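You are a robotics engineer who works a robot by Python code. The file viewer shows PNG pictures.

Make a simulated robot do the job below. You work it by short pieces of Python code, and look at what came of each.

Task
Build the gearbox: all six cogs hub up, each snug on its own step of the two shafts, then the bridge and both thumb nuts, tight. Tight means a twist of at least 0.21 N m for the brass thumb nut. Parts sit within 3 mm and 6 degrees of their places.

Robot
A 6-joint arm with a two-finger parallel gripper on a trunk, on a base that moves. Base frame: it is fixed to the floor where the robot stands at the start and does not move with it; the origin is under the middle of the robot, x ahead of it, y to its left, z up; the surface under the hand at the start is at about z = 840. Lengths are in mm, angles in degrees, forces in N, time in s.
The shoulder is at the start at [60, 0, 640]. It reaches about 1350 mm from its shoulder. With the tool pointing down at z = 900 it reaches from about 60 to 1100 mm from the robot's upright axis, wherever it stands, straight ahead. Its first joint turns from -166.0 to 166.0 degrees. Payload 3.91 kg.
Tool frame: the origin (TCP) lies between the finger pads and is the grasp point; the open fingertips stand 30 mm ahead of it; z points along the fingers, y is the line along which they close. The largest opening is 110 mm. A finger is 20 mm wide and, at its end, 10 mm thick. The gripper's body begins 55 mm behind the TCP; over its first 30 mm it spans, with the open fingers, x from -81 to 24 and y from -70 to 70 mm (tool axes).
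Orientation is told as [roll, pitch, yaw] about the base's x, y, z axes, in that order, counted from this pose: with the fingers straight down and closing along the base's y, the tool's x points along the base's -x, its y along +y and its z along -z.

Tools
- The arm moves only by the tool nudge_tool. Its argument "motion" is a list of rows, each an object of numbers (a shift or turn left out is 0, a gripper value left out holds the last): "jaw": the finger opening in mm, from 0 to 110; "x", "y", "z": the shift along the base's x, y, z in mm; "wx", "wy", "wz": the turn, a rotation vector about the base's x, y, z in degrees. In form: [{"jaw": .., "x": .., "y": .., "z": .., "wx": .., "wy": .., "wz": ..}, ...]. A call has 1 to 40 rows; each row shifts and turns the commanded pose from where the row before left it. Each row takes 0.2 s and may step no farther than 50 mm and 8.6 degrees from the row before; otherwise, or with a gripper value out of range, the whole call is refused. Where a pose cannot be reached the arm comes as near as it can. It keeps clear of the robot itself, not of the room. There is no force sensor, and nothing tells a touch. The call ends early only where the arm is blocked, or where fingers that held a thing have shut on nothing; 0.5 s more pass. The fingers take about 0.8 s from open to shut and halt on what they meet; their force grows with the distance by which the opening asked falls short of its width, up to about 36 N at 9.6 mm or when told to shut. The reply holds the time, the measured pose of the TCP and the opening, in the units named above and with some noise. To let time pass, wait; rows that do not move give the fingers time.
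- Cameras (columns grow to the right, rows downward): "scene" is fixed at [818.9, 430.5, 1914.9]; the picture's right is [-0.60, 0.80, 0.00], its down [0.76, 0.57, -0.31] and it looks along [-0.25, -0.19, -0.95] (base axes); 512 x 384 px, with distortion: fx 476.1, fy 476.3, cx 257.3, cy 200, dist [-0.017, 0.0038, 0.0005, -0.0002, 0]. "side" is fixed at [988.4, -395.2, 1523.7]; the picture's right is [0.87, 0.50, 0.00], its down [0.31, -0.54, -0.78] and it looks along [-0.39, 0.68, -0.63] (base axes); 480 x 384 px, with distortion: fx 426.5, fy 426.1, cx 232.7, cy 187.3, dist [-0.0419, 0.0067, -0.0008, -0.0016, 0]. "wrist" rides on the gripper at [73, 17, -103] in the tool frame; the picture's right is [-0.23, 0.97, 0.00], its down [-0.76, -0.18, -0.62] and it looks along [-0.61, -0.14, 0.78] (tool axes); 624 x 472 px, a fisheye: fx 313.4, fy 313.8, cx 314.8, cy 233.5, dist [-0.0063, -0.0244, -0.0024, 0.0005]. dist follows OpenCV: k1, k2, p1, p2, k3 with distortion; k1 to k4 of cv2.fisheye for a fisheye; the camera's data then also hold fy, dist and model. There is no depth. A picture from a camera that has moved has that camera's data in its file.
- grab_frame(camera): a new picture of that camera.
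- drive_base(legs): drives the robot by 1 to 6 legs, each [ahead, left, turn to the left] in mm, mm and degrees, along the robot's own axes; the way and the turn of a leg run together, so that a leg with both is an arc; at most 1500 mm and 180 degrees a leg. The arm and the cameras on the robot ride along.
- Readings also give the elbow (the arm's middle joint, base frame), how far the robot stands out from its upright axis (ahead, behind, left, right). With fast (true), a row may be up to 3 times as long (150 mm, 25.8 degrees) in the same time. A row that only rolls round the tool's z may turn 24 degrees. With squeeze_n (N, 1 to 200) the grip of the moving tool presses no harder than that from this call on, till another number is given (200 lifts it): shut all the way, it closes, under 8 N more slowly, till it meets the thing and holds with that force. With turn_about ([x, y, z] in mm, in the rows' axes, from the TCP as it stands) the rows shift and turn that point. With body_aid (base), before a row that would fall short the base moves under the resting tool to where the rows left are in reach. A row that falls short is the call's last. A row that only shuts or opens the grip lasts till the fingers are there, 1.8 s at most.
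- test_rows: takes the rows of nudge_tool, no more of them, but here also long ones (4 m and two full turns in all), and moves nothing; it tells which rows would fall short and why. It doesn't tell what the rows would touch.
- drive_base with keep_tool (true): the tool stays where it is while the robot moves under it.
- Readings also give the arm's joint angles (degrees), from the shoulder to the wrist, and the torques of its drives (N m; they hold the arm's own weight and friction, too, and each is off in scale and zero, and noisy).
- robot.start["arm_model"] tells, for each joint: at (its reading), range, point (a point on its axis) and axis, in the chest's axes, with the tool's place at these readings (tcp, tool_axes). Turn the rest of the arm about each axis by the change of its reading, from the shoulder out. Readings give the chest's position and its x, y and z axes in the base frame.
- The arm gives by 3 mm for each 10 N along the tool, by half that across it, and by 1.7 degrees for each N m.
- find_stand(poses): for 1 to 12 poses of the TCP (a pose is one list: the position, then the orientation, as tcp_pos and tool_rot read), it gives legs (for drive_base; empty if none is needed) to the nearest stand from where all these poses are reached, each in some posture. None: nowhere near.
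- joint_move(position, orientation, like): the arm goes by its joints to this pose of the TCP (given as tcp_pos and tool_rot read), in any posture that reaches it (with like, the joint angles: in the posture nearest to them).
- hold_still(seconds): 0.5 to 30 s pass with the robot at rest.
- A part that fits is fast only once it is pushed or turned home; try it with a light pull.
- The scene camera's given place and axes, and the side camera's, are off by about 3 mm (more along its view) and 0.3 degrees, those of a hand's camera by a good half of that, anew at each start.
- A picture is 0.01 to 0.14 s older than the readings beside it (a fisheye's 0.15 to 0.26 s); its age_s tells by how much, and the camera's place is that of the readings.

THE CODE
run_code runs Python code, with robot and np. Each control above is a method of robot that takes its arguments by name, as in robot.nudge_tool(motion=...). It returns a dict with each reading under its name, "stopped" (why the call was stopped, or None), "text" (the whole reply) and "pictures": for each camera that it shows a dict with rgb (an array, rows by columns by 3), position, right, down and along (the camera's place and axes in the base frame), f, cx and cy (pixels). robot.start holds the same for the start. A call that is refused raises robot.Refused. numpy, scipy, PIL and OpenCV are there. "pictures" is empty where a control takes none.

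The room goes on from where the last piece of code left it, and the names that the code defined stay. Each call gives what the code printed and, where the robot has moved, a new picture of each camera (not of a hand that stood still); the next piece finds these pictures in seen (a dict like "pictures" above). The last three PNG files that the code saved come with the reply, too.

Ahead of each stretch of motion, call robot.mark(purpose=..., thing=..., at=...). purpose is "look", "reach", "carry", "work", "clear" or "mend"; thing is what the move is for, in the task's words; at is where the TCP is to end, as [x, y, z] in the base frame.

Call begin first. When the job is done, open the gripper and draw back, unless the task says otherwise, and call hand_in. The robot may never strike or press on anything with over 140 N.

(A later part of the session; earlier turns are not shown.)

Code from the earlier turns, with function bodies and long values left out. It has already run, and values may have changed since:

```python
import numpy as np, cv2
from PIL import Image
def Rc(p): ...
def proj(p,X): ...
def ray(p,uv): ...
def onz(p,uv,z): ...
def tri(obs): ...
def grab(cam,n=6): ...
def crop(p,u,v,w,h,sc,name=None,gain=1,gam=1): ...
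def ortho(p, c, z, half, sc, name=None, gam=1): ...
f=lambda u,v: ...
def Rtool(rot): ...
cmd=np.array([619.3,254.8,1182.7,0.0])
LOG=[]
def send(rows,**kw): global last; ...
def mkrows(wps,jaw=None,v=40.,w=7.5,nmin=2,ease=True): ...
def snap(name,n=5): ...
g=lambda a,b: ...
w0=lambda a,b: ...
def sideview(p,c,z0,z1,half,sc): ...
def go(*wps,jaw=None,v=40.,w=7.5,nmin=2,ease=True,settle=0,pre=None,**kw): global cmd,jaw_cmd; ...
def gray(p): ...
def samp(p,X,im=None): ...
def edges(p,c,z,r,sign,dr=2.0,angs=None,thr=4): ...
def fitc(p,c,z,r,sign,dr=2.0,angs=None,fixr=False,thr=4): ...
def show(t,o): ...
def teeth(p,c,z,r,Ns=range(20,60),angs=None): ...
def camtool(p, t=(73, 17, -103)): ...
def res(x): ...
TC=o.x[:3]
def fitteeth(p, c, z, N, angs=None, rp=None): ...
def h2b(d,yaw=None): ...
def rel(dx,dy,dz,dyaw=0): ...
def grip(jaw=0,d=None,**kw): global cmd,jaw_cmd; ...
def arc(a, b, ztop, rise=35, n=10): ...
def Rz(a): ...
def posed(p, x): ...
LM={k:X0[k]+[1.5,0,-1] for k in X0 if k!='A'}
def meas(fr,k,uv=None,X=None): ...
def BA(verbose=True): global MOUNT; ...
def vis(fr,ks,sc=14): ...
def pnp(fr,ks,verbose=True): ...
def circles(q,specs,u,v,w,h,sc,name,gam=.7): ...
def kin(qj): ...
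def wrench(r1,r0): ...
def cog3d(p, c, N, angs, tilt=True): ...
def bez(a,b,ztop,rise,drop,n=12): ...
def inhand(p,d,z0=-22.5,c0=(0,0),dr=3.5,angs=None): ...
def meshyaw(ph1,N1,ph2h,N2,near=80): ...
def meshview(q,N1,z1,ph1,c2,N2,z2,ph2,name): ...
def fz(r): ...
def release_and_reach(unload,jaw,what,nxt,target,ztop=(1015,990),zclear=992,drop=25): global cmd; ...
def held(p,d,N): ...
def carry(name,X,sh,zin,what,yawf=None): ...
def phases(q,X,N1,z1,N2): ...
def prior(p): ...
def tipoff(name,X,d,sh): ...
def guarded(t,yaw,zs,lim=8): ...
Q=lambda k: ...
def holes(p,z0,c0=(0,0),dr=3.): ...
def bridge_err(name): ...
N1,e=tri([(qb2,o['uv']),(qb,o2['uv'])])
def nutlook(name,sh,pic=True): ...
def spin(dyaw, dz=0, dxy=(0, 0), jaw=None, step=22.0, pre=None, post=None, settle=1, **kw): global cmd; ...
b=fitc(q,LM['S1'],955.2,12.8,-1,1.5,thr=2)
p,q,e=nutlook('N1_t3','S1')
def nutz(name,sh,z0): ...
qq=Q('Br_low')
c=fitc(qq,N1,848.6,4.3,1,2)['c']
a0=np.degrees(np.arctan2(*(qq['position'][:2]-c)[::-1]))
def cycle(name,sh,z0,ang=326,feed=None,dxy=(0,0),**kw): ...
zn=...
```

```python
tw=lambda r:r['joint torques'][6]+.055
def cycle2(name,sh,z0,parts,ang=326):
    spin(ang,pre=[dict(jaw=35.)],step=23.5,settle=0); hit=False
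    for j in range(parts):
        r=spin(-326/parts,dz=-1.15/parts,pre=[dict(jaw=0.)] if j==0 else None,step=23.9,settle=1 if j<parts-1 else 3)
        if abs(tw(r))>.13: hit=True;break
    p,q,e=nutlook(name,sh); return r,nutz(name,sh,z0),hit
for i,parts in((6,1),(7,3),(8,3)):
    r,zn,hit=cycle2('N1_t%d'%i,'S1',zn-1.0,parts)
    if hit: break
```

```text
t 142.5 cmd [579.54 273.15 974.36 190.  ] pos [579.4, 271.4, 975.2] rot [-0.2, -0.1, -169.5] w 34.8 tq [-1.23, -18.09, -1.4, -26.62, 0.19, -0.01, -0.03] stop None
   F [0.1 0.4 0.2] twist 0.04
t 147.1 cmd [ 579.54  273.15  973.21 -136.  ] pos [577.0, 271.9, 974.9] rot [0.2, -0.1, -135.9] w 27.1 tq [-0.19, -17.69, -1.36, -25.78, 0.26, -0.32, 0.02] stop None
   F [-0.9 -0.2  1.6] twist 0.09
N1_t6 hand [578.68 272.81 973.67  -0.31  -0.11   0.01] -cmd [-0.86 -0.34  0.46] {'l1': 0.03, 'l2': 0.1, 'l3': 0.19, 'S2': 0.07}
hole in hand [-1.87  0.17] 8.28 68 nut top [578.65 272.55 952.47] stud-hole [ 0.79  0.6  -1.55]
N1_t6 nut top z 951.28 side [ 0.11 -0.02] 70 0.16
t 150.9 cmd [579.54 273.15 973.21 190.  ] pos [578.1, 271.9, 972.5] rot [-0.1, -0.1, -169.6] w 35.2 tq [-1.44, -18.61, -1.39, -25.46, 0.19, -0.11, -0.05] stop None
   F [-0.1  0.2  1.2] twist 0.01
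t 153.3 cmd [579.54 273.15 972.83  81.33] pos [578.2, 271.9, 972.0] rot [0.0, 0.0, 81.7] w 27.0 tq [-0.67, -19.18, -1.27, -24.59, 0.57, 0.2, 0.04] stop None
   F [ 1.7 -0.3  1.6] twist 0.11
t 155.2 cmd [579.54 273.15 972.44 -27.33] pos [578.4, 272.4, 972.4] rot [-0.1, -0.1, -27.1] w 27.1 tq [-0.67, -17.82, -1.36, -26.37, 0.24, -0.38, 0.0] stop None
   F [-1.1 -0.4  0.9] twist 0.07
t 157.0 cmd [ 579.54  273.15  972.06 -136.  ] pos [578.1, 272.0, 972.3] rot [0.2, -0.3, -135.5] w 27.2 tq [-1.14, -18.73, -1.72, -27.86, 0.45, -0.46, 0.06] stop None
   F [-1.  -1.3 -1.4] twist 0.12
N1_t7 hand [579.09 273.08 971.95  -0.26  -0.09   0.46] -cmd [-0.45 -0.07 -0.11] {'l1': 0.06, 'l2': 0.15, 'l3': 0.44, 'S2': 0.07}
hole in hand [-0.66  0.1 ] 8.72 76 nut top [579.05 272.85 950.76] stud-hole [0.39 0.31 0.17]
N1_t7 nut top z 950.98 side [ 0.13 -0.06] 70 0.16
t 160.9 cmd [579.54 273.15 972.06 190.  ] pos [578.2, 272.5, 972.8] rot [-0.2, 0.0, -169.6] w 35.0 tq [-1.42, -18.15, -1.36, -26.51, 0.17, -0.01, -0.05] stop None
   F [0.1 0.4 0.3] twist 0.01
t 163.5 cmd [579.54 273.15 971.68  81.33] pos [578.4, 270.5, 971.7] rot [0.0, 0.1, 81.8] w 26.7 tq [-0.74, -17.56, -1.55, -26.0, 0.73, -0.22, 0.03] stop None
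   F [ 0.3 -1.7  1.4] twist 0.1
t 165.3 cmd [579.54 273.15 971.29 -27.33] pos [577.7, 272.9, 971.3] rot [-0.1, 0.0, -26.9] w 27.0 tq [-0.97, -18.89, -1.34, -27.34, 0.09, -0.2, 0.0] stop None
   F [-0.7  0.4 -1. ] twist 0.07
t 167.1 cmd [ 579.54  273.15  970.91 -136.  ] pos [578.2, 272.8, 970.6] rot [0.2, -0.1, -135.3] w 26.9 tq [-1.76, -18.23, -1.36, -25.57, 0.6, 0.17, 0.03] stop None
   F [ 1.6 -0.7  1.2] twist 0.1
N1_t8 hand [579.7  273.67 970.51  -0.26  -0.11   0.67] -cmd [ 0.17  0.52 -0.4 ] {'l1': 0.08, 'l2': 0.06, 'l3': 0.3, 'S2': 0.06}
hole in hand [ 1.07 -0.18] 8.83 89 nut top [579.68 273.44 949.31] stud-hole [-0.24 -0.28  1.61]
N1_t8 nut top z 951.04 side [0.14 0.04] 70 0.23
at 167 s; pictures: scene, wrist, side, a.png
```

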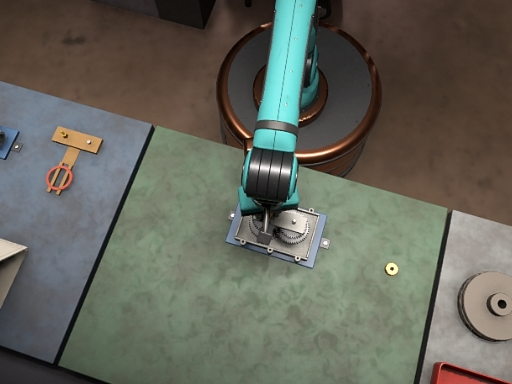

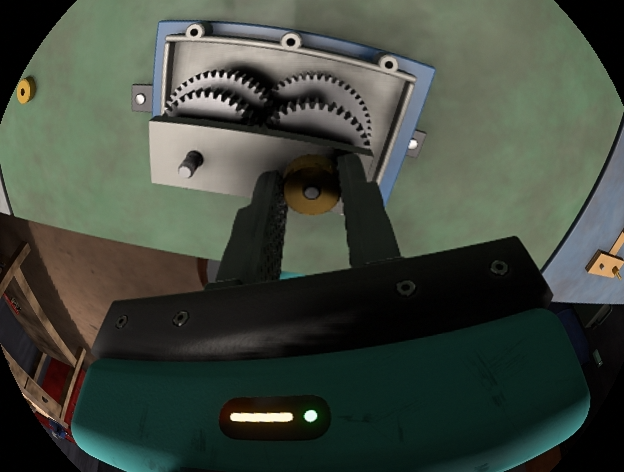

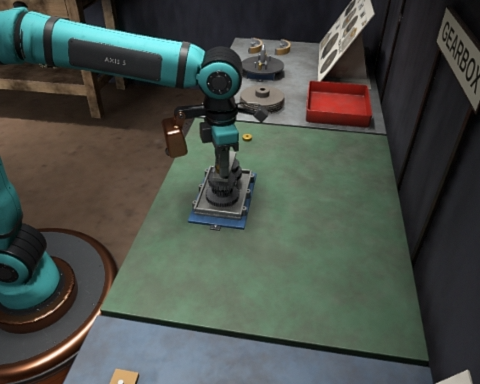

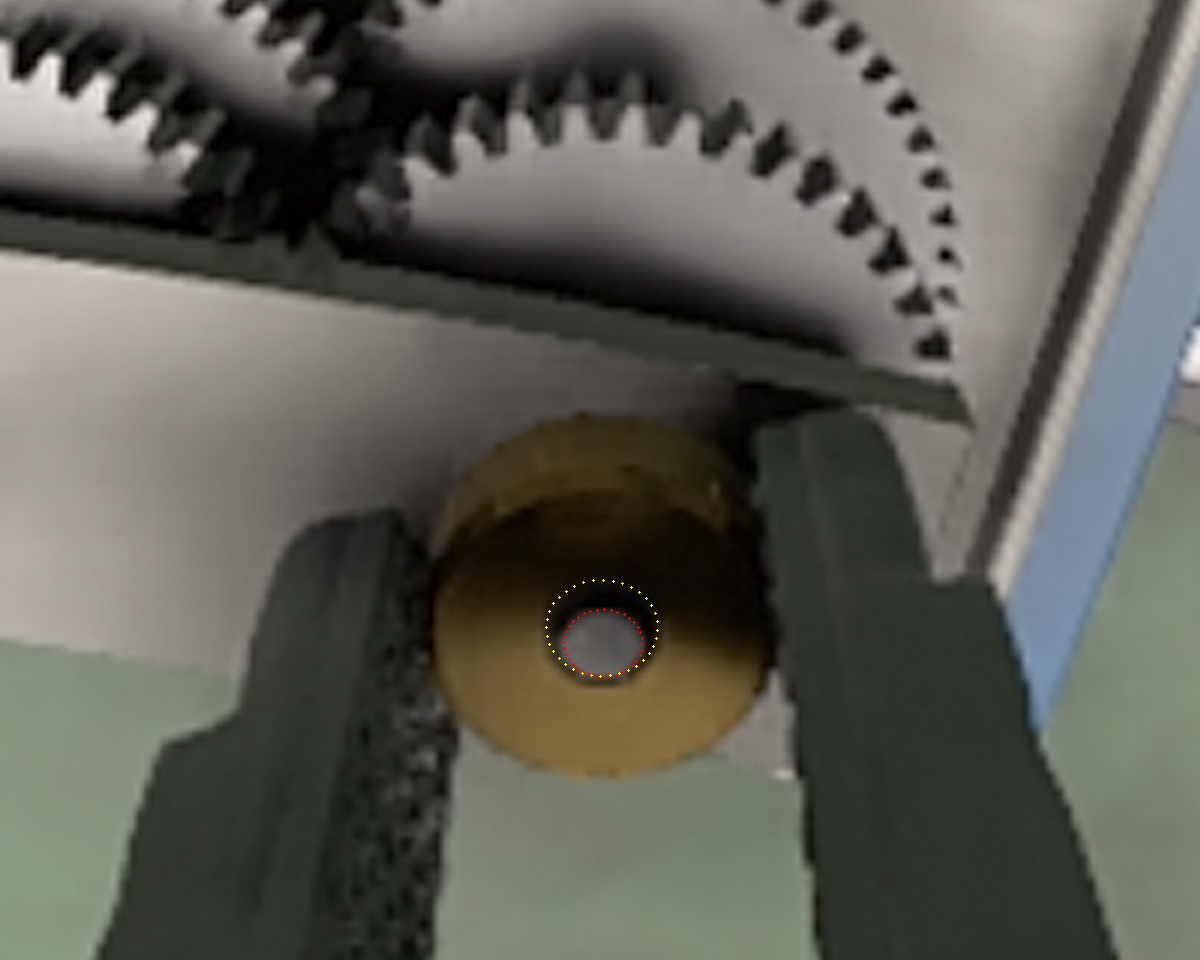

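```python
def nutbot(name,sh,z0,r_=13.9):
    q=dict(Q(name)); q['g']=(q['rgb'][...,2]).astype(float); S=LM[sh]; d=(S-q['position'])[:2]; a0=np.degrees(np.arctan2(d[1],d[0]))+180; L=np.linalg.norm(d); z=z0
    for it in range(2):
        o=fitc(q,S,z,r_,1,2.0,np.arange(a0-50,a0+50,2.),fixr=True,thr=2)
        off=(o['c']-S[:2])@d/L; h=q['position'][2]-z; z=q['position'][2]-h*L/(L+off)
    print(name,'nut bottom z',round(z,2),o['n'],round(o['mad'],2))
for k,z in(('N1_on',944),('N1_t1',943),('N1_t2',942),('N1_t3',941),('N1_t4',940),('N1_t5',939),('N1_t6',938),('N1_t7',938),('N1_t8',938)): nutbot(k,'S1',z)
sd2=grab('side',6); crop(sd2,224,175,60,60,14,'b.png',gam=.7)
Image.fromarray(np.hstack([ortho(Q(k),LM['S1'],950,20,11,gam=.6) for k in('N1_t5','N1_t6','N1_t7','N1_t8')])).save('a.png')
```

```text
N1_on nut bottom z 941.87 44 0.16
N1_t1 nut bottom z 943.38 50 0.1
N1_t2 nut bottom z 940.78 46 0.17
N1_t3 nut bottom z 940.46 47 0.1
N1_t4 nut bottom z 940.3 46 0.12
N1_t5 nut bottom z 939.18 43 0.09
N1_t6 nut bottom z 938.78 45 0.14
N1_t7 nut bottom z 938.58 45 0.11
N1_t8 nut bottom z 938.68 41 0.14
at 167 s; pictures: b.png, a.png
```

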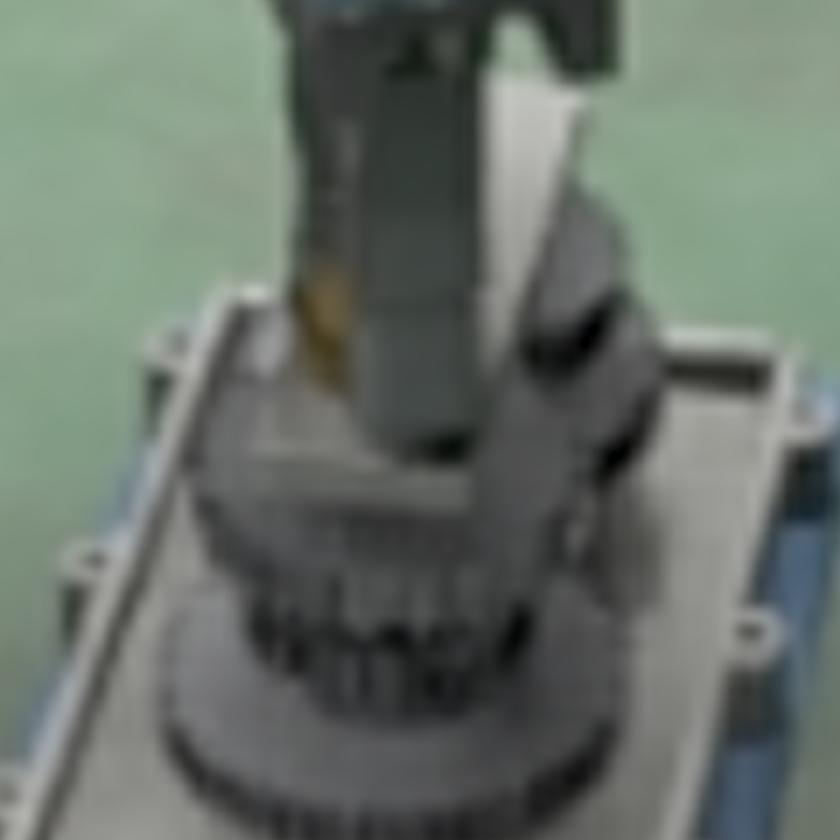

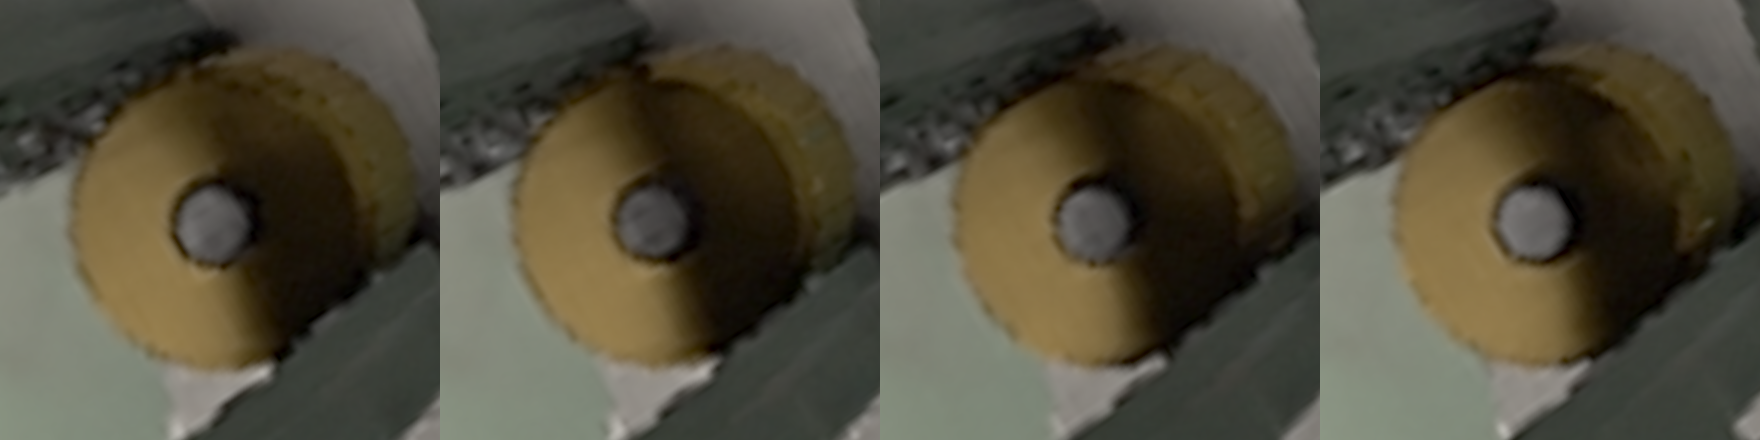

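```python
r=spin(326,dz=.8,pre=[dict(jaw=35.)],step=23.5,settle=0)
r=spin(-24,pre=[dict(jaw=0.)],step=8,settle=0,squeeze_n=200); print(r['joint angles'])
r=spin(-16,step=4,settle=0); print(r['joint angles'])
```

```text
t 171.2 cmd [579.54 273.15 971.71 190.  ] pos [578.0, 272.6, 973.2] rot [0.0, -0.2, -169.5] w 35.1 tq [-0.91, -18.9, -1.17, -25.68, 0.18, -0.13, -0.01] stop None
   F [-0.2  0.3  0.8] twist 0.06
t 172.8 cmd [579.54 273.15 971.71 166.  ] pos [577.4, 272.8, 972.5] rot [0.0, -0.3, 167.0] w 26.4 tq [2.49, -18.25, -1.68, -25.07, -0.34, 0.37, 0.21] stop None
   F [0.3 3.6 1.6] twist 0.28
[-27.7, -1.0, 0.0, 101.5, 0.2, 79.6, -139.2]
t 174.1 cmd [579.54 273.15 971.71 150.  ] pos [577.7, 272.9, 972.3] rot [-0.1, 0.1, 150.5] w 27.2 tq [-0.22, -18.42, -1.51, -24.56, -0.01, 0.14, 0.01] stop None
   F [0.4 1.6 2.2] twist 0.07
[-27.8, -1.1, 0.0, 101.6, 0.0, 79.2, -122.7]
at 174 s; pictures: scene, wrist, side
```

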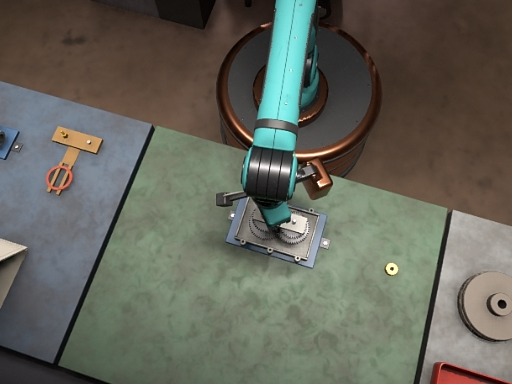

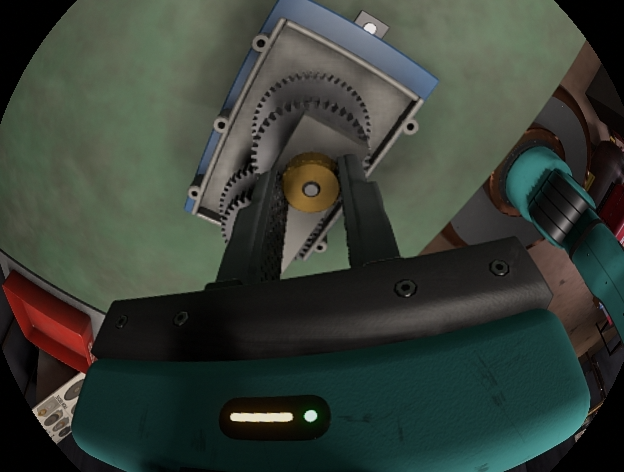

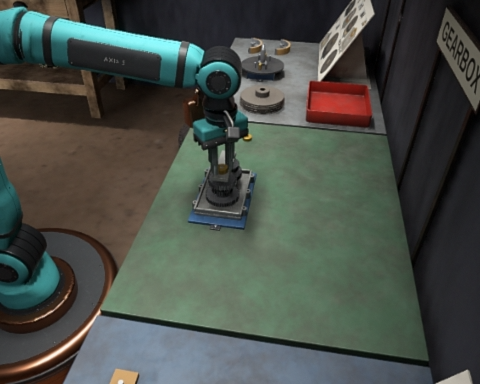

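```python
z6=[l[1]['joint torques'][6] for l in LOG if l[1]['grip_width']>40]; print('zero',np.mean(z6),np.std(z6),len(z6))
for a in(7,3):
    r=spin(-a,step=4,settle=0); print('   lag',round((r['tool_rot'][2]-cmd[3]+180)%360-180,2))
```

```text
zero -0.0638888888888889 0.02312739810722072 18
t 174.9 cmd [579.54 273.15 971.71 143.  ] pos [578.3, 272.8, 972.6] rot [-0.1, 0.0, 143.2] w 26.6 tq [1.21, -20.18, -1.14, -25.58, -0.15, 0.39, -0.15] stop None
   F [ 0.9  2.8 -0.2] twist -0.08
   lag 0.2
t 175.5 cmd [579.54 273.15 971.71 140.  ] pos [578.0, 273.0, 972.5] rot [-0.3, 0.0, 140.4] w 26.3 tq [0.33, -18.81, -1.26, -24.65, -0.02, 0.4, 0.05] stop None
   F [1.2 2.2 1.7] twist 0.12
   lag 0.4
at 175 s; pictures: scene, wrist, side
```

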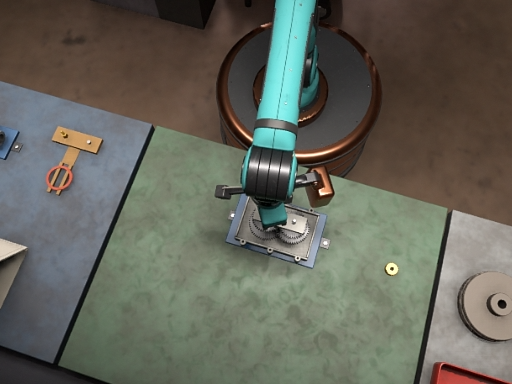

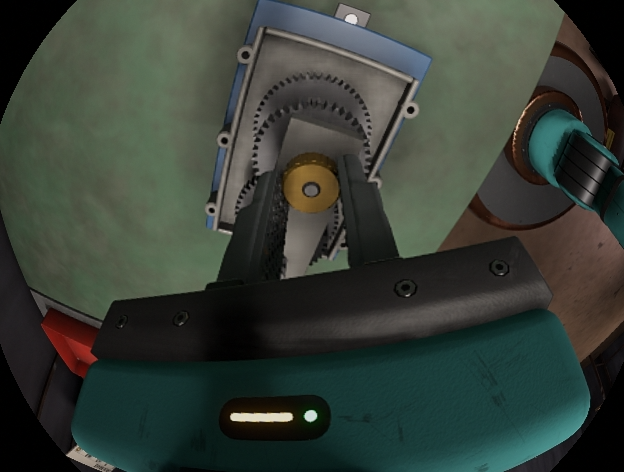

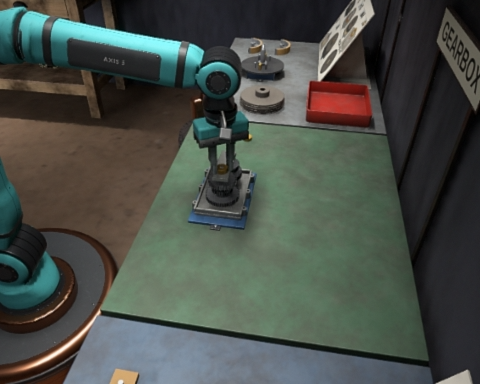

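```python
r=spin(-4,step=4,settle=0); print('   lag',round((r['tool_rot'][2]-cmd[3]+180)%360-180,2))
for i in range(2):
    h=robot.hold_still(seconds=.5); print(h['joint torques'][6]+.064,h['tool_rot'],h['grip_width'])
p,q,e=nutlook('N1_end','S1'); nutz('N1_end','S1',950.5); nutbot('N1_end','S1',938)
obs=[]
for k,uv in(('N1_over',[83,230]),('N1_t8',[22.5,92]),('f1',[586,204.5])):
    qq=Q(k); o=fitc(qq,onz(qq,uv,850)[0],850,4.2,1,2.5); show(k,o); obs.append((qq,o['uv']))
N2,e=tri(obs); print(N2,e)
```

```text
t 176.1 cmd [579.54 273.15 971.71 136.  ] pos [578.3, 272.7, 972.5] rot [-0.3, 0.0, 137.1] w 26.3 tq [0.85, -18.99, -1.43, -24.16, -0.06, 0.34, 0.18] stop None
   F [0.9 2.3 2.2] twist 0.24
   lag 1.1
0.214 [-0.3, 0.0, 137.0] 26.4
0.184 [-0.2, -0.1, 136.8] 26.4
N1_end hand [579.77 273.31 971.68  -0.04   0.12   0.84] -cmd [ 0.23  0.16 -0.03] {'l1': 0.11, 'l2': 0.12, 'l3': 0.37, 'l4': 0.18, 'l5': 0.13}
hole in hand [ 0.18 -0.13] 8.71 90 nut top [579.58 273.36 950.49] stud-hole [-0.14 -0.21  0.44]
N1_end nut top z 950.55 side [ 0.38 -0.02] 69 0.18
N1_end nut bottom z 939.35 50 0.1
N1_over {'c': array([493.4 , 562.21]), 'd': np.float64(8.08), 'n': np.int64(90), 'mad': np.float64(0.13), 'uv': array([ 82.37, 231.41])}
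N1_t8 {'c': array([493.43, 562.36]), 'd': np.float64(8.48), 'n': np.int64(90), 'mad': np.float64(0.17), 'uv': array([22.2, 91.6])}
f1 {'c': array([492.79, 562.66]), 'd': np.float64(7.86), 'n': np.int64(90), 'mad': np.float64(0.11), 'uv': array([585.04, 205.65])}
[492.79811575 563.36634497 849.24689677] [array([-0.08,  0.08]), array([-0.09,  0.08]), array([-0.12, -0.07])]
at 177 s; pictures: scene, wrist, side, a.png
```

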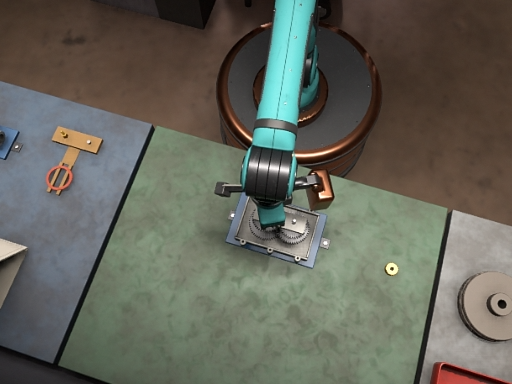

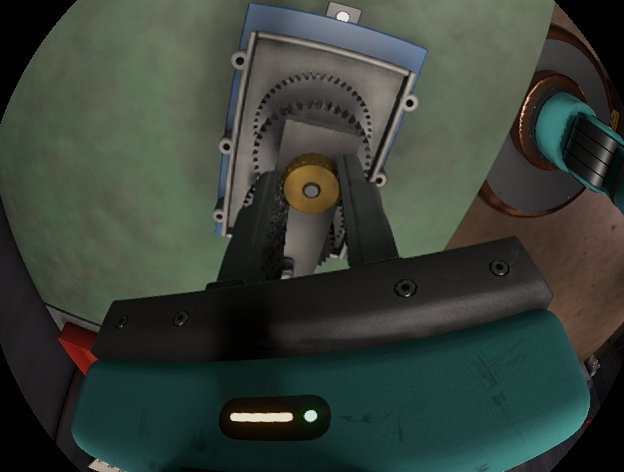

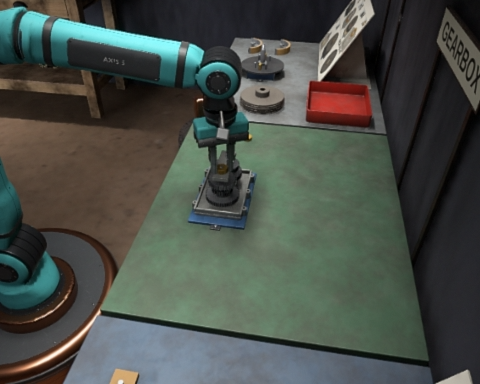

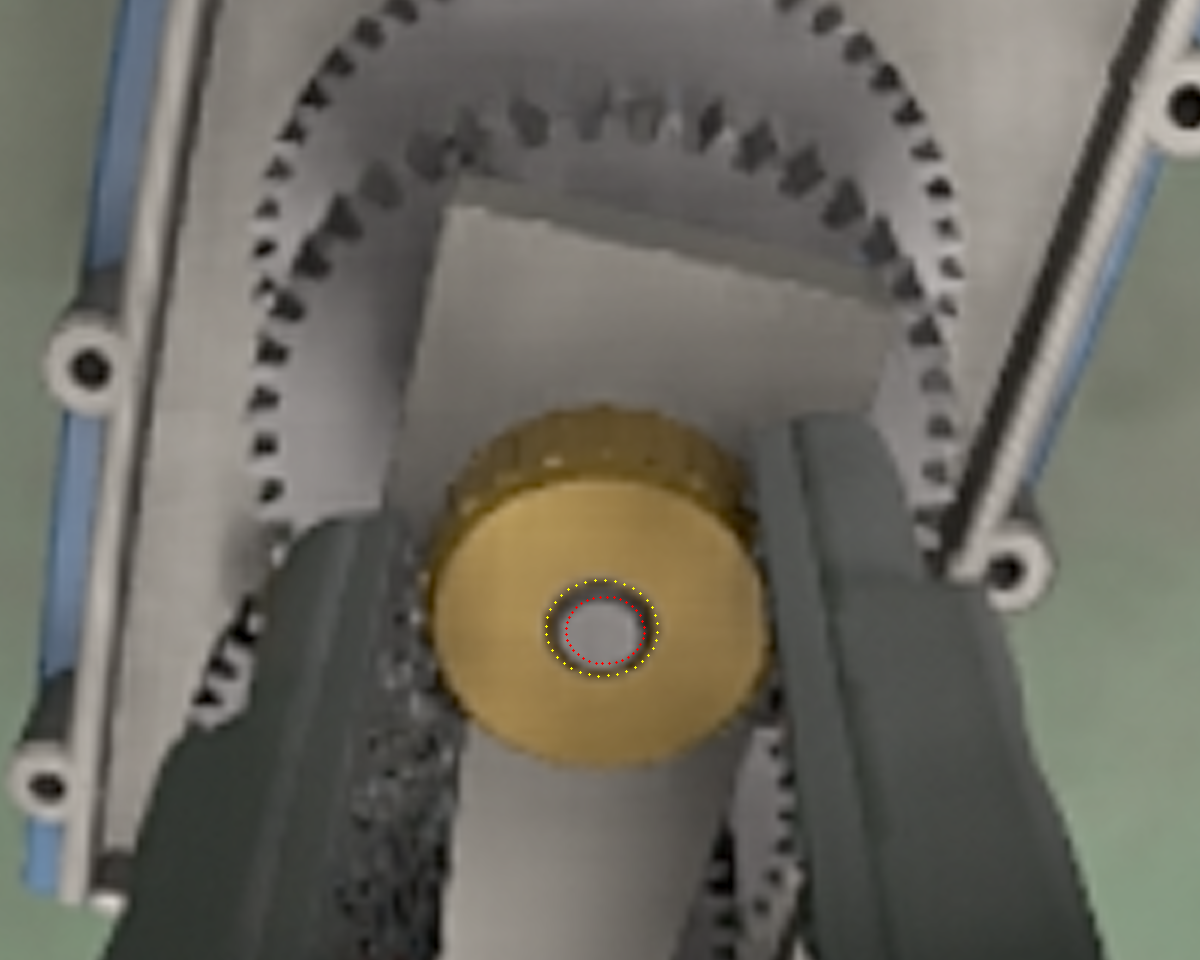

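```python
r=spin(-4,step=4,settle=0); print('   lag',round((r['tool_rot'][2]-cmd[3]+180)%360-180,2))
```

```text
t 177.8 cmd [579.54 273.15 971.71 132.  ] pos [578.0, 273.1, 972.5] rot [-0.1, -0.2, 133.1] w 26.6 tq [-0.42, -18.24, -1.48, -24.83, 0.18, 0.55, 0.22] stop None
   F [2.1 1.7 1.8] twist 0.29
   lag 1.1
at 178 s; pictures: scene, wrist, side
```

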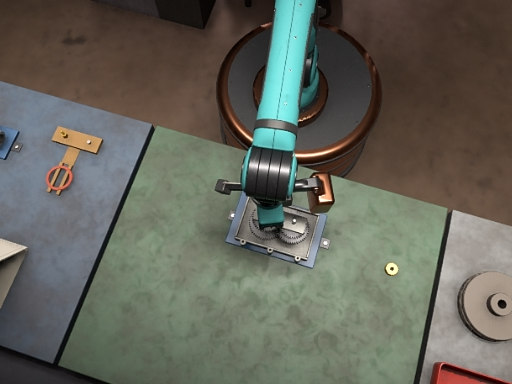

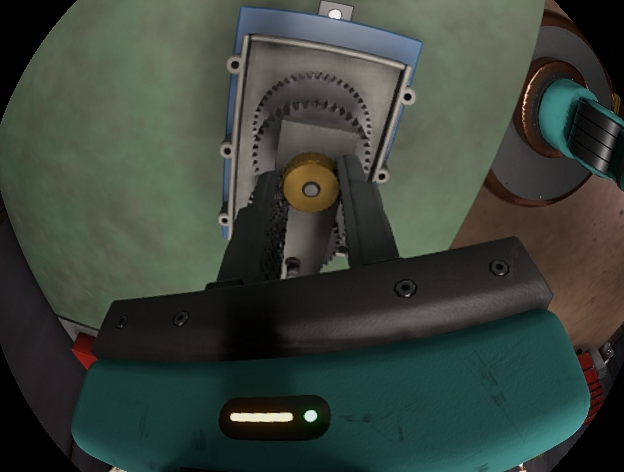

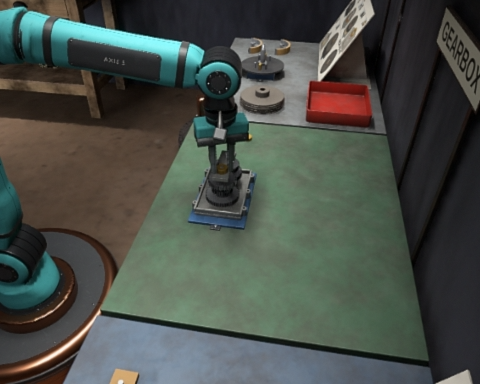

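```python
r=release_and_reach(0.,46,'first thumb nut','second thumb nut',[493.2,563.0,878,195],ztop=(1008,980),zclear=996)
p=snap('N2_low'); X=inhand(p,8.6,-29); qh=camtool(p,TC); show('face',fitc(qh,X,-29,12.8,-1,1.5,thr=2))
ortho(qh,[0,0],-29,25,18,'a.png',gam=.8);
```

```text
t 179.2 cmd [579.54 273.15 996.   132.  ] pos [577.6, 271.7, 996.9] rot [-0.1, -0.1, 132.0] w 46.4 tq [-0.52, -17.82, -1.32, -26.24, 0.3, -0.12, -0.09] stop None
t 182.2 cmd [493.2 563.  878.  195. ] pos [491.9, 560.4, 879.0] rot [-0.1, -0.3, -164.9] w 46.4 tq [-0.66, -29.62, -1.51, -25.28, 0.36, -0.14, -0.03] stop None
in hand [ -1.92   1.39 -27.83] (at z0: [-1.31  1.24] d 8.68 n 89 mad 0.09 )
face {'c': array([-2.72,  1.23]), 'd': np.float64(26.42), 'n': np.int64(63), 'mad': np.float64(0.18), 'uv': array([312.44, 175.98])}
at 182 s; pictures: scene, wrist, side, a.png
```

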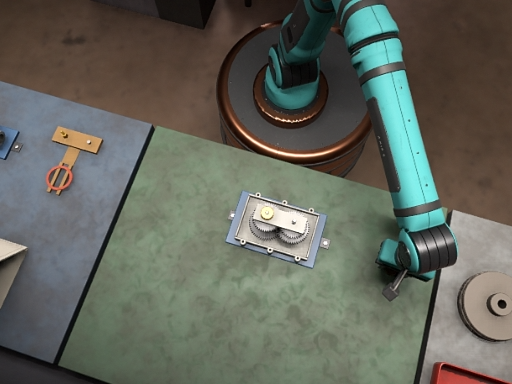

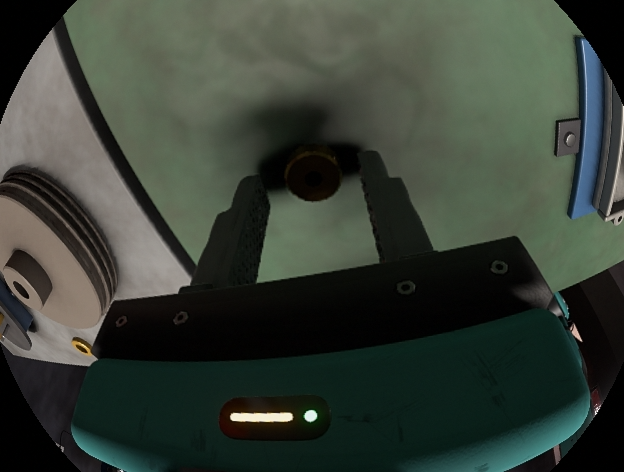

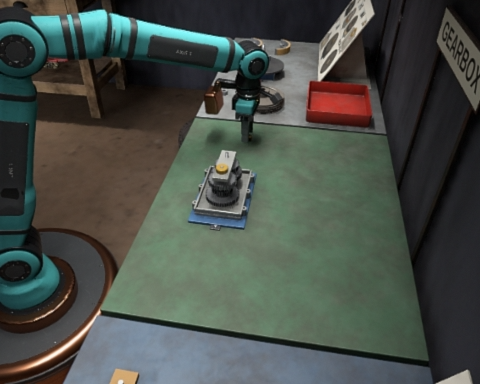

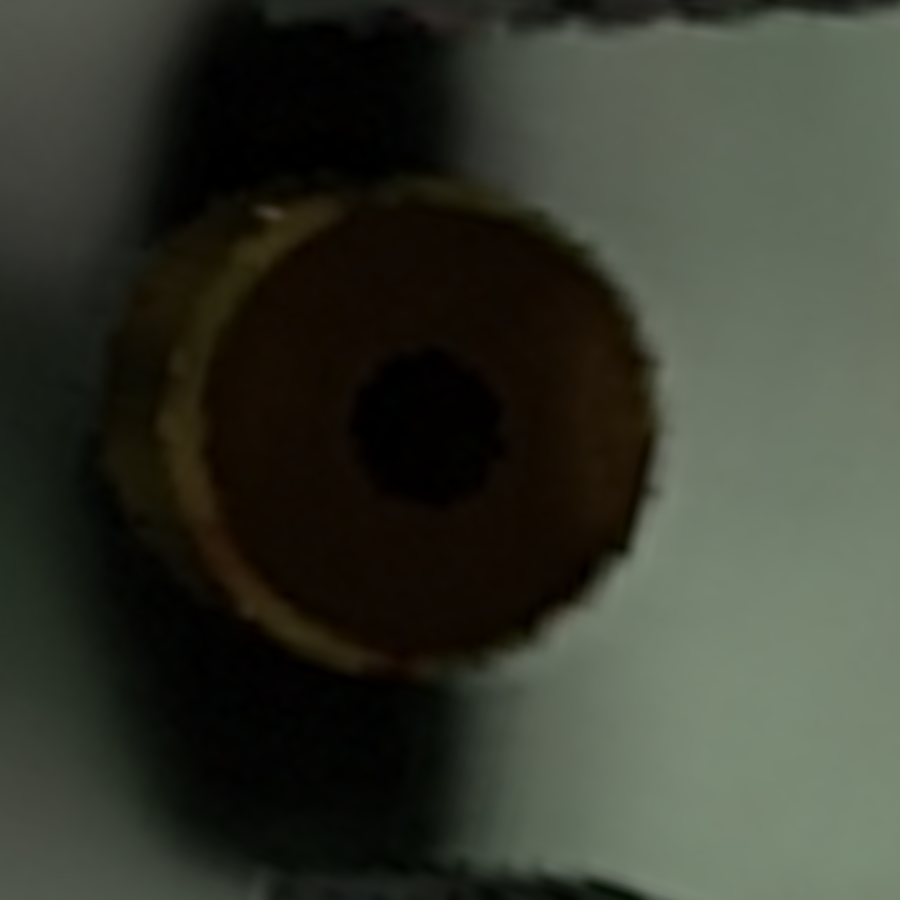

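```python
r=grip(0,rel(-1.3,1.2,-7.2),squeeze_n=16)
p=snap('N2_grip'); qh=camtool(p,TC); b=fitc(qh,[0,0],-22,4.3,1,2.5,thr=2); show('hole',b)
C=qh['position']; k=(C[1]-.04)/(C[1]-b['c'][1]); Xy=C+(np.r_[b['c'],-22]-C)*k; Xd=C+(np.r_[b['c'],-22]-C)*8.6/b['d']; print(Xy,Xd)
XN=(Xy+Xd+np.r_[b['c'],-22])/3; print(XN)
if 25<r['grip_width']<30 and abs(XN[2]+22)<2.5:
    robot.mark(purpose='carry',thing='second thumb nut',at=[559.4,330,978])
    t=LM['S2'][:2]-h2b(XN[:2])+[.5,0]
    FREE=go(*bez(cmd,[*t,986,196],(1020,1030),20,14),v=32,settle=3)
    p,q,e=nutlook('N2_over','S2')
```

```text
t 183.9 cmd [494.77 562.18 870.8  195.  ] pos [494.1, 559.4, 872.1] rot [-0.2, 0.1, -165.0] w 26.4 tq [-1.01, -29.77, -1.72, -25.94, 0.22, -0.17, -0.02] stop None
hole {'c': array([ 2.3 , -0.39]), 'd': np.float64(8.83), 'n': np.int64(90), 'mad': np.float64(0.11), 'uv': array([311.44, 192.91])}
[  0.61324963   0.04       -19.12391513] [  0.38620583   0.09810597 -18.73597451]
[  1.09864843  -0.08422523 -19.95329655]
t 187.0 cmd [560.97 330.27 986.   196.  ] pos [560.6, 328.8, 984.5] rot [0.1, 0.0, -163.8] w 26.4 tq [-1.06, -19.65, -1.48, -26.53, 0.32, -0.03, -0.03] stop None
N2_over hand [561.23 329.84 984.43  -0.06  -0.14   0.19] -cmd [ 0.26 -0.43 -1.57] {'l1': 0.07, 'l2': 0.1, 'l3': 0.11, 'l4': 0.13, 'S1': 0.04}
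hole in hand [ 1.92 -0.06] 7.47 63 nut top [560.2  329.59 964.47] stud-hole [ -0.81   0.48 -13.54]
at 187 s; pictures: scene, wrist, side, a.png
```

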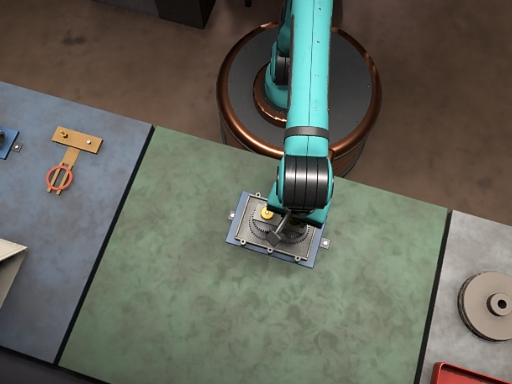

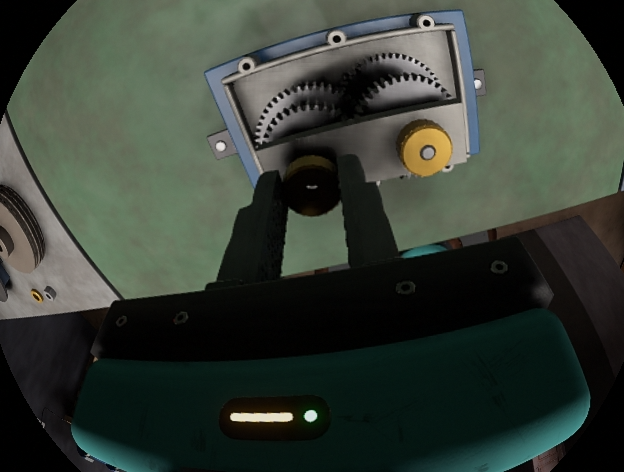

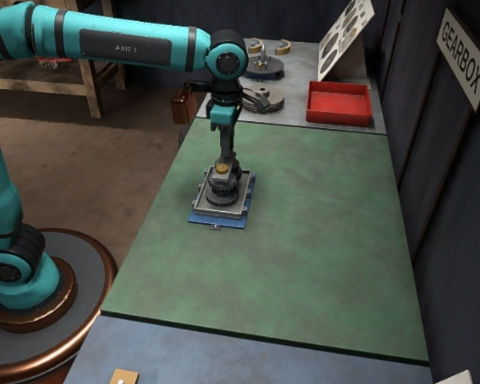

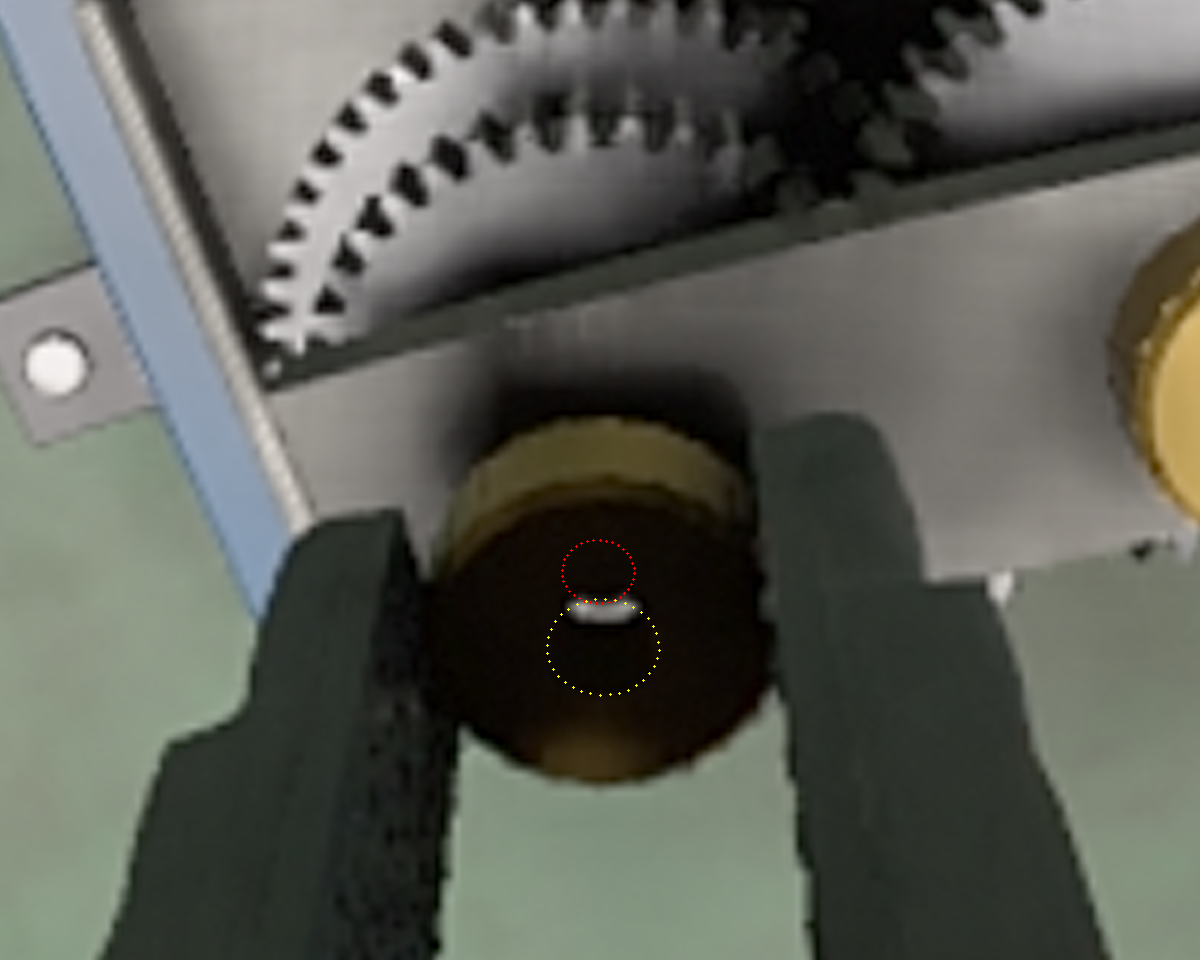

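```python
t=cmd[:2]+[-.8,.4]
r=go([*t,985.4,196],[*t,979.5,196],v=2.4,ease=False,settle=1); print(wrench(r,FREE)[3])
if fz(r)<3.5:
    r=go([*t,974.8,196],v=5,nmin=1,ease=False,settle=2); print(wrench(r,FREE)[3])
p,q,e=nutlook('N2_on','S2'); nutz('N2_on','S2',956)
```

```text
t 188.1 cmd [560.17 330.67 979.5  196.  ] pos [559.9, 329.8, 979.3] rot [0.1, 0.0, -163.8] w 26.4 tq [-1.15, -18.74, -1.45, -25.95, 0.28, -0.23, -0.05] stop None
[-0.8 -0.3  1.3]
t 188.8 cmd [560.17 330.67 974.8  196.  ] pos [558.7, 328.7, 974.4] rot [0.2, -0.1, -163.8] w 26.4 tq [-2.16, -17.04, -1.33, -24.27, 0.65, -0.49, -0.02] stop None
[-0.8 -2.2  4.4]
N2_on hand [560.27 330.26 974.99  -0.16  -0.02   0.19] -cmd [ 0.11 -0.41  0.19] {'l1': 0.09, 'l2': 0.13, 'l3': 0.11, 'S1': 0.01}
hole in hand [ 1.03 -0.09] 8.55 78 nut top [559.2  329.98 955.04] stud-hole [ 0.18  0.09 -4.11]
N2_on nut top z 955.63 side [-0.03 -0.27] 65 0.16
at 189 s; pictures: scene, wrist, side, a.png
```

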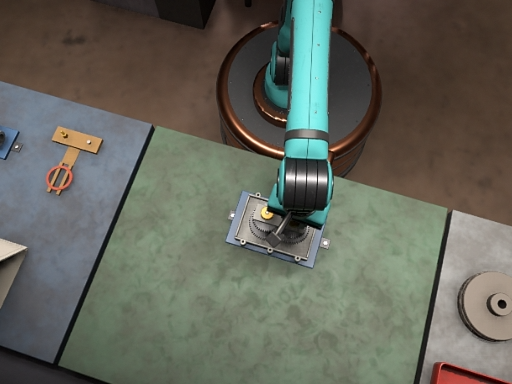

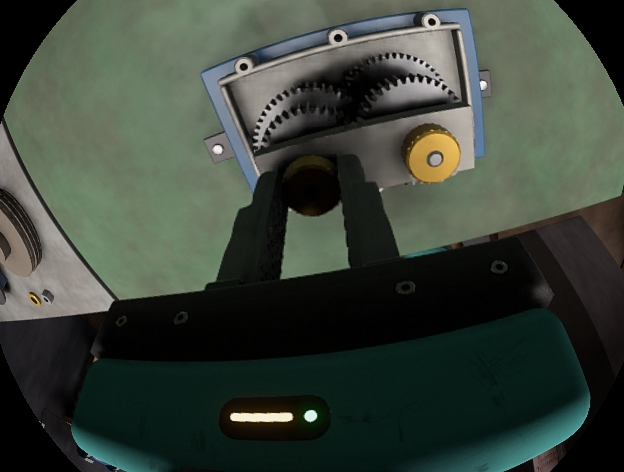

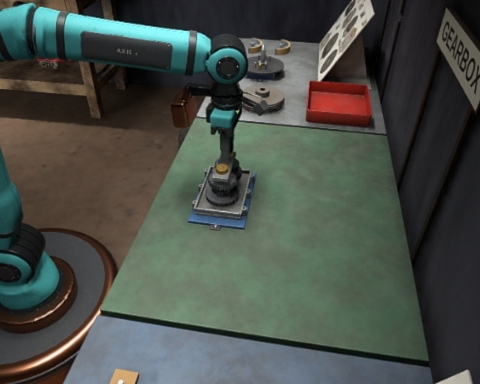

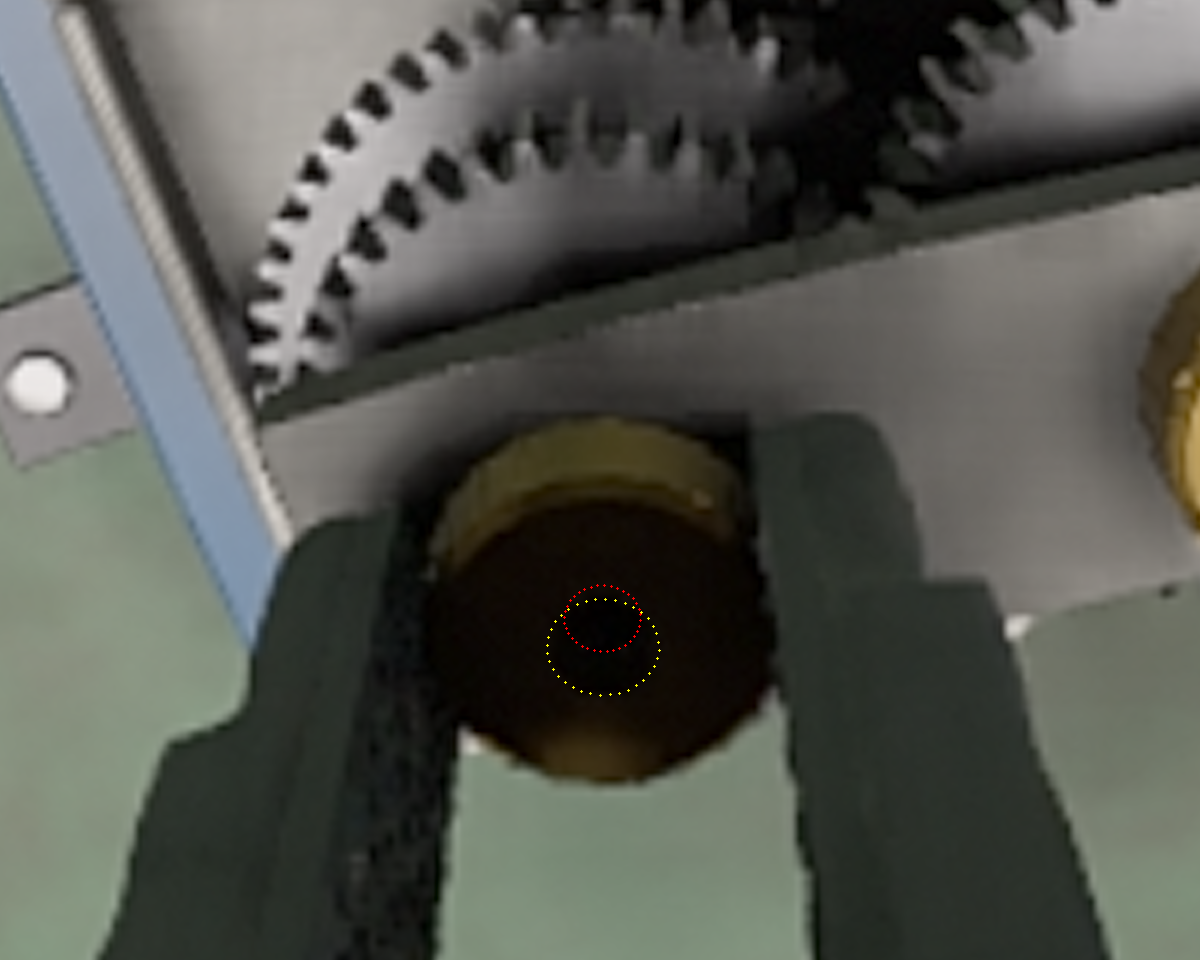

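```python
robot.mark(purpose='work',thing='second thumb nut',at=[559.4,330,972])
r=spin(-326,dz=-1.9,dxy=(-.6,-.35),step=23.9,settle=3)
p,q,e=nutlook('N2_t1','S2'); zs=[nutz('N2_t1','S2',954.5)]
if zs[0]<955.6:
    for i in(2,3,4):
        pre=[dict(z=1.8),dict(jaw=35.),dict(z=1.2)] if i==2 else [dict(jaw=35.)]
        spin(326,pre=pre,step=23.5,settle=0)
        r=spin(-326,dz=-1.15,pre=[dict(jaw=0.)],step=23.9,settle=3)
        nutlook('N2_t%d'%i,'S2'); zs.append(nutz('N2_t%d'%i,'S2',zs[-1]-1.1))
        if zs[-2]-zs[-1]<.6 or zs[-1]<951.9: break
print(zs)
```

```text
t 192.7 cmd [ 559.57  330.32  972.9  -130.  ] pos [558.7, 329.1, 973.8] rot [0.1, 0.0, -130.1] w 26.4 tq [-1.66, -19.56, -1.31, -24.15, 0.46, 0.51, -0.03] stop None
   F [2.3 0.7 2.4] twist 0.04
N2_t1 hand [559.88 330.77 973.85  -0.11  -0.22   0.15] -cmd [0.32 0.45 0.95] {'l1': 0.23, 'l2': 0.14, 'l3': 0.22, 'l6': 0.38, 'S1': 0.05}
hole in hand [0.88 0.04] 8.75 72 nut top [559.19 329.94 953.89] stud-hole [ 0.19  0.13 -2.97]
N2_t1 nut top z 954.96 side [ 0.23 -0.21] 70 0.21
t 196.9 cmd [559.57 330.32 975.9  196.  ] pos [559.3, 328.7, 976.8] rot [0.0, 0.0, -163.5] w 34.6 tq [-1.45, -19.38, -1.36, -26.59, 0.2, -0.02, -0.03] stop None
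   F [-0.2  0.3  0.1] twist 0.04
t 201.2 cmd [ 559.57  330.32  974.75 -130.  ] pos [559.3, 329.8, 974.6] rot [0.0, 0.0, -129.6] w 26.5 tq [-1.14, -18.2, -1.59, -26.15, 0.23, -0.39, -0.06] stop None
   F [-1.4 -0.6  1.6] twist 0.01
N2_t2 hand [559.67 330.29 974.78   0.01  -0.13   0.43] -cmd [ 0.11 -0.03  0.03] {'l1': 0.08, 'l2': 0.06, 'l3': 0.2, 'l5': 1.22, 'l6': 0.66, 'S1': 0.08}
hole in hand [-0.75  0.26] 8.49 76 nut top [558.95 329.5  954.82] stud-hole [ 0.43  0.57 -3.9 ]
N2_t2 nut top z 953.81 side [ 0.24 -0.34] 70 0.13
t 205.0 cmd [559.57 330.32 974.75 196.  ] pos [557.1, 328.9, 974.9] rot [0.1, -0.4, -163.7] w 34.9 tq [-0.37, -19.37, -1.38, -25.93, 0.19, -0.04, -0.04] stop None
   F [-0.4  0.5  0.8] twist 0.03
t 209.6 cmd [ 559.57  330.32  973.6  -130.  ] pos [557.7, 328.9, 973.7] rot [0.2, -0.1, -130.0] w 26.8 tq [-3.51, -18.49, -1.4, -26.26, 1.1, -0.26, -0.01] stop None
   F [ 1.1 -3.4  1.2] twist 0.06
N2_t3 hand [558.91 329.42 972.65  -0.12  -0.31   0.39] -cmd [-0.65 -0.9  -0.95] {'l1': 0.29, 'l2': 0.07, 'l3': 0.32, 'l5': 0.99, 'l6': 0.57, 'S1': 0.07}
hole in hand [-0.94  0.14] 8.5 90 nut top [558.26 328.59 952.7 ] stud-hole [ 1.13  1.48 -1.77]
N2_t3 nut top z 952.99 side [ 0.4  -0.46] 70 0.17
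t 213.5 cmd [559.57 330.32 973.6  196.  ] pos [558.9, 329.7, 973.0] rot [0.0, -0.2, -163.3] w 34.8 tq [-1.25, -19.36, -1.38, -26.62, 0.22, -0.01, -0.07] stop None
   F [-0.1  0.3  0.1] twist -0.01
t 217.8 cmd [ 559.57  330.32  972.45 -130.  ] pos [558.5, 329.2, 972.5] rot [0.3, -0.4, -129.7] w 27.0 tq [-3.46, -19.97, -1.52, -27.94, 1.22, -0.28, -0.1] stop None
   F [ 1.2 -3.8 -1.6] twist -0.04
N2_t4 hand [559.17 329.43 971.35  -0.15  -0.18   0.39] -cmd [-0.39 -0.89 -1.1 ] {'l1': 0.45, 'l2': 0.1, 'l3': 0.34, 'l5': 1.02, 'l6': 0.24, 'S1': 0.06}
hole in hand [-0.54  0.22] 8.67 87 nut top [558.47 328.58 951.39] stud-hole [ 0.92  1.49 -0.47]
N2_t4 nut top z 951.86 side [ 0.52 -0.71] 70 0.12
[np.float64(954.960113807036), np.float64(953.8147362460962), np.float64(952.9923721265222), np.float64(951.857703701468)]
at 218 s; pictures: scene, wrist, side, a.png
```

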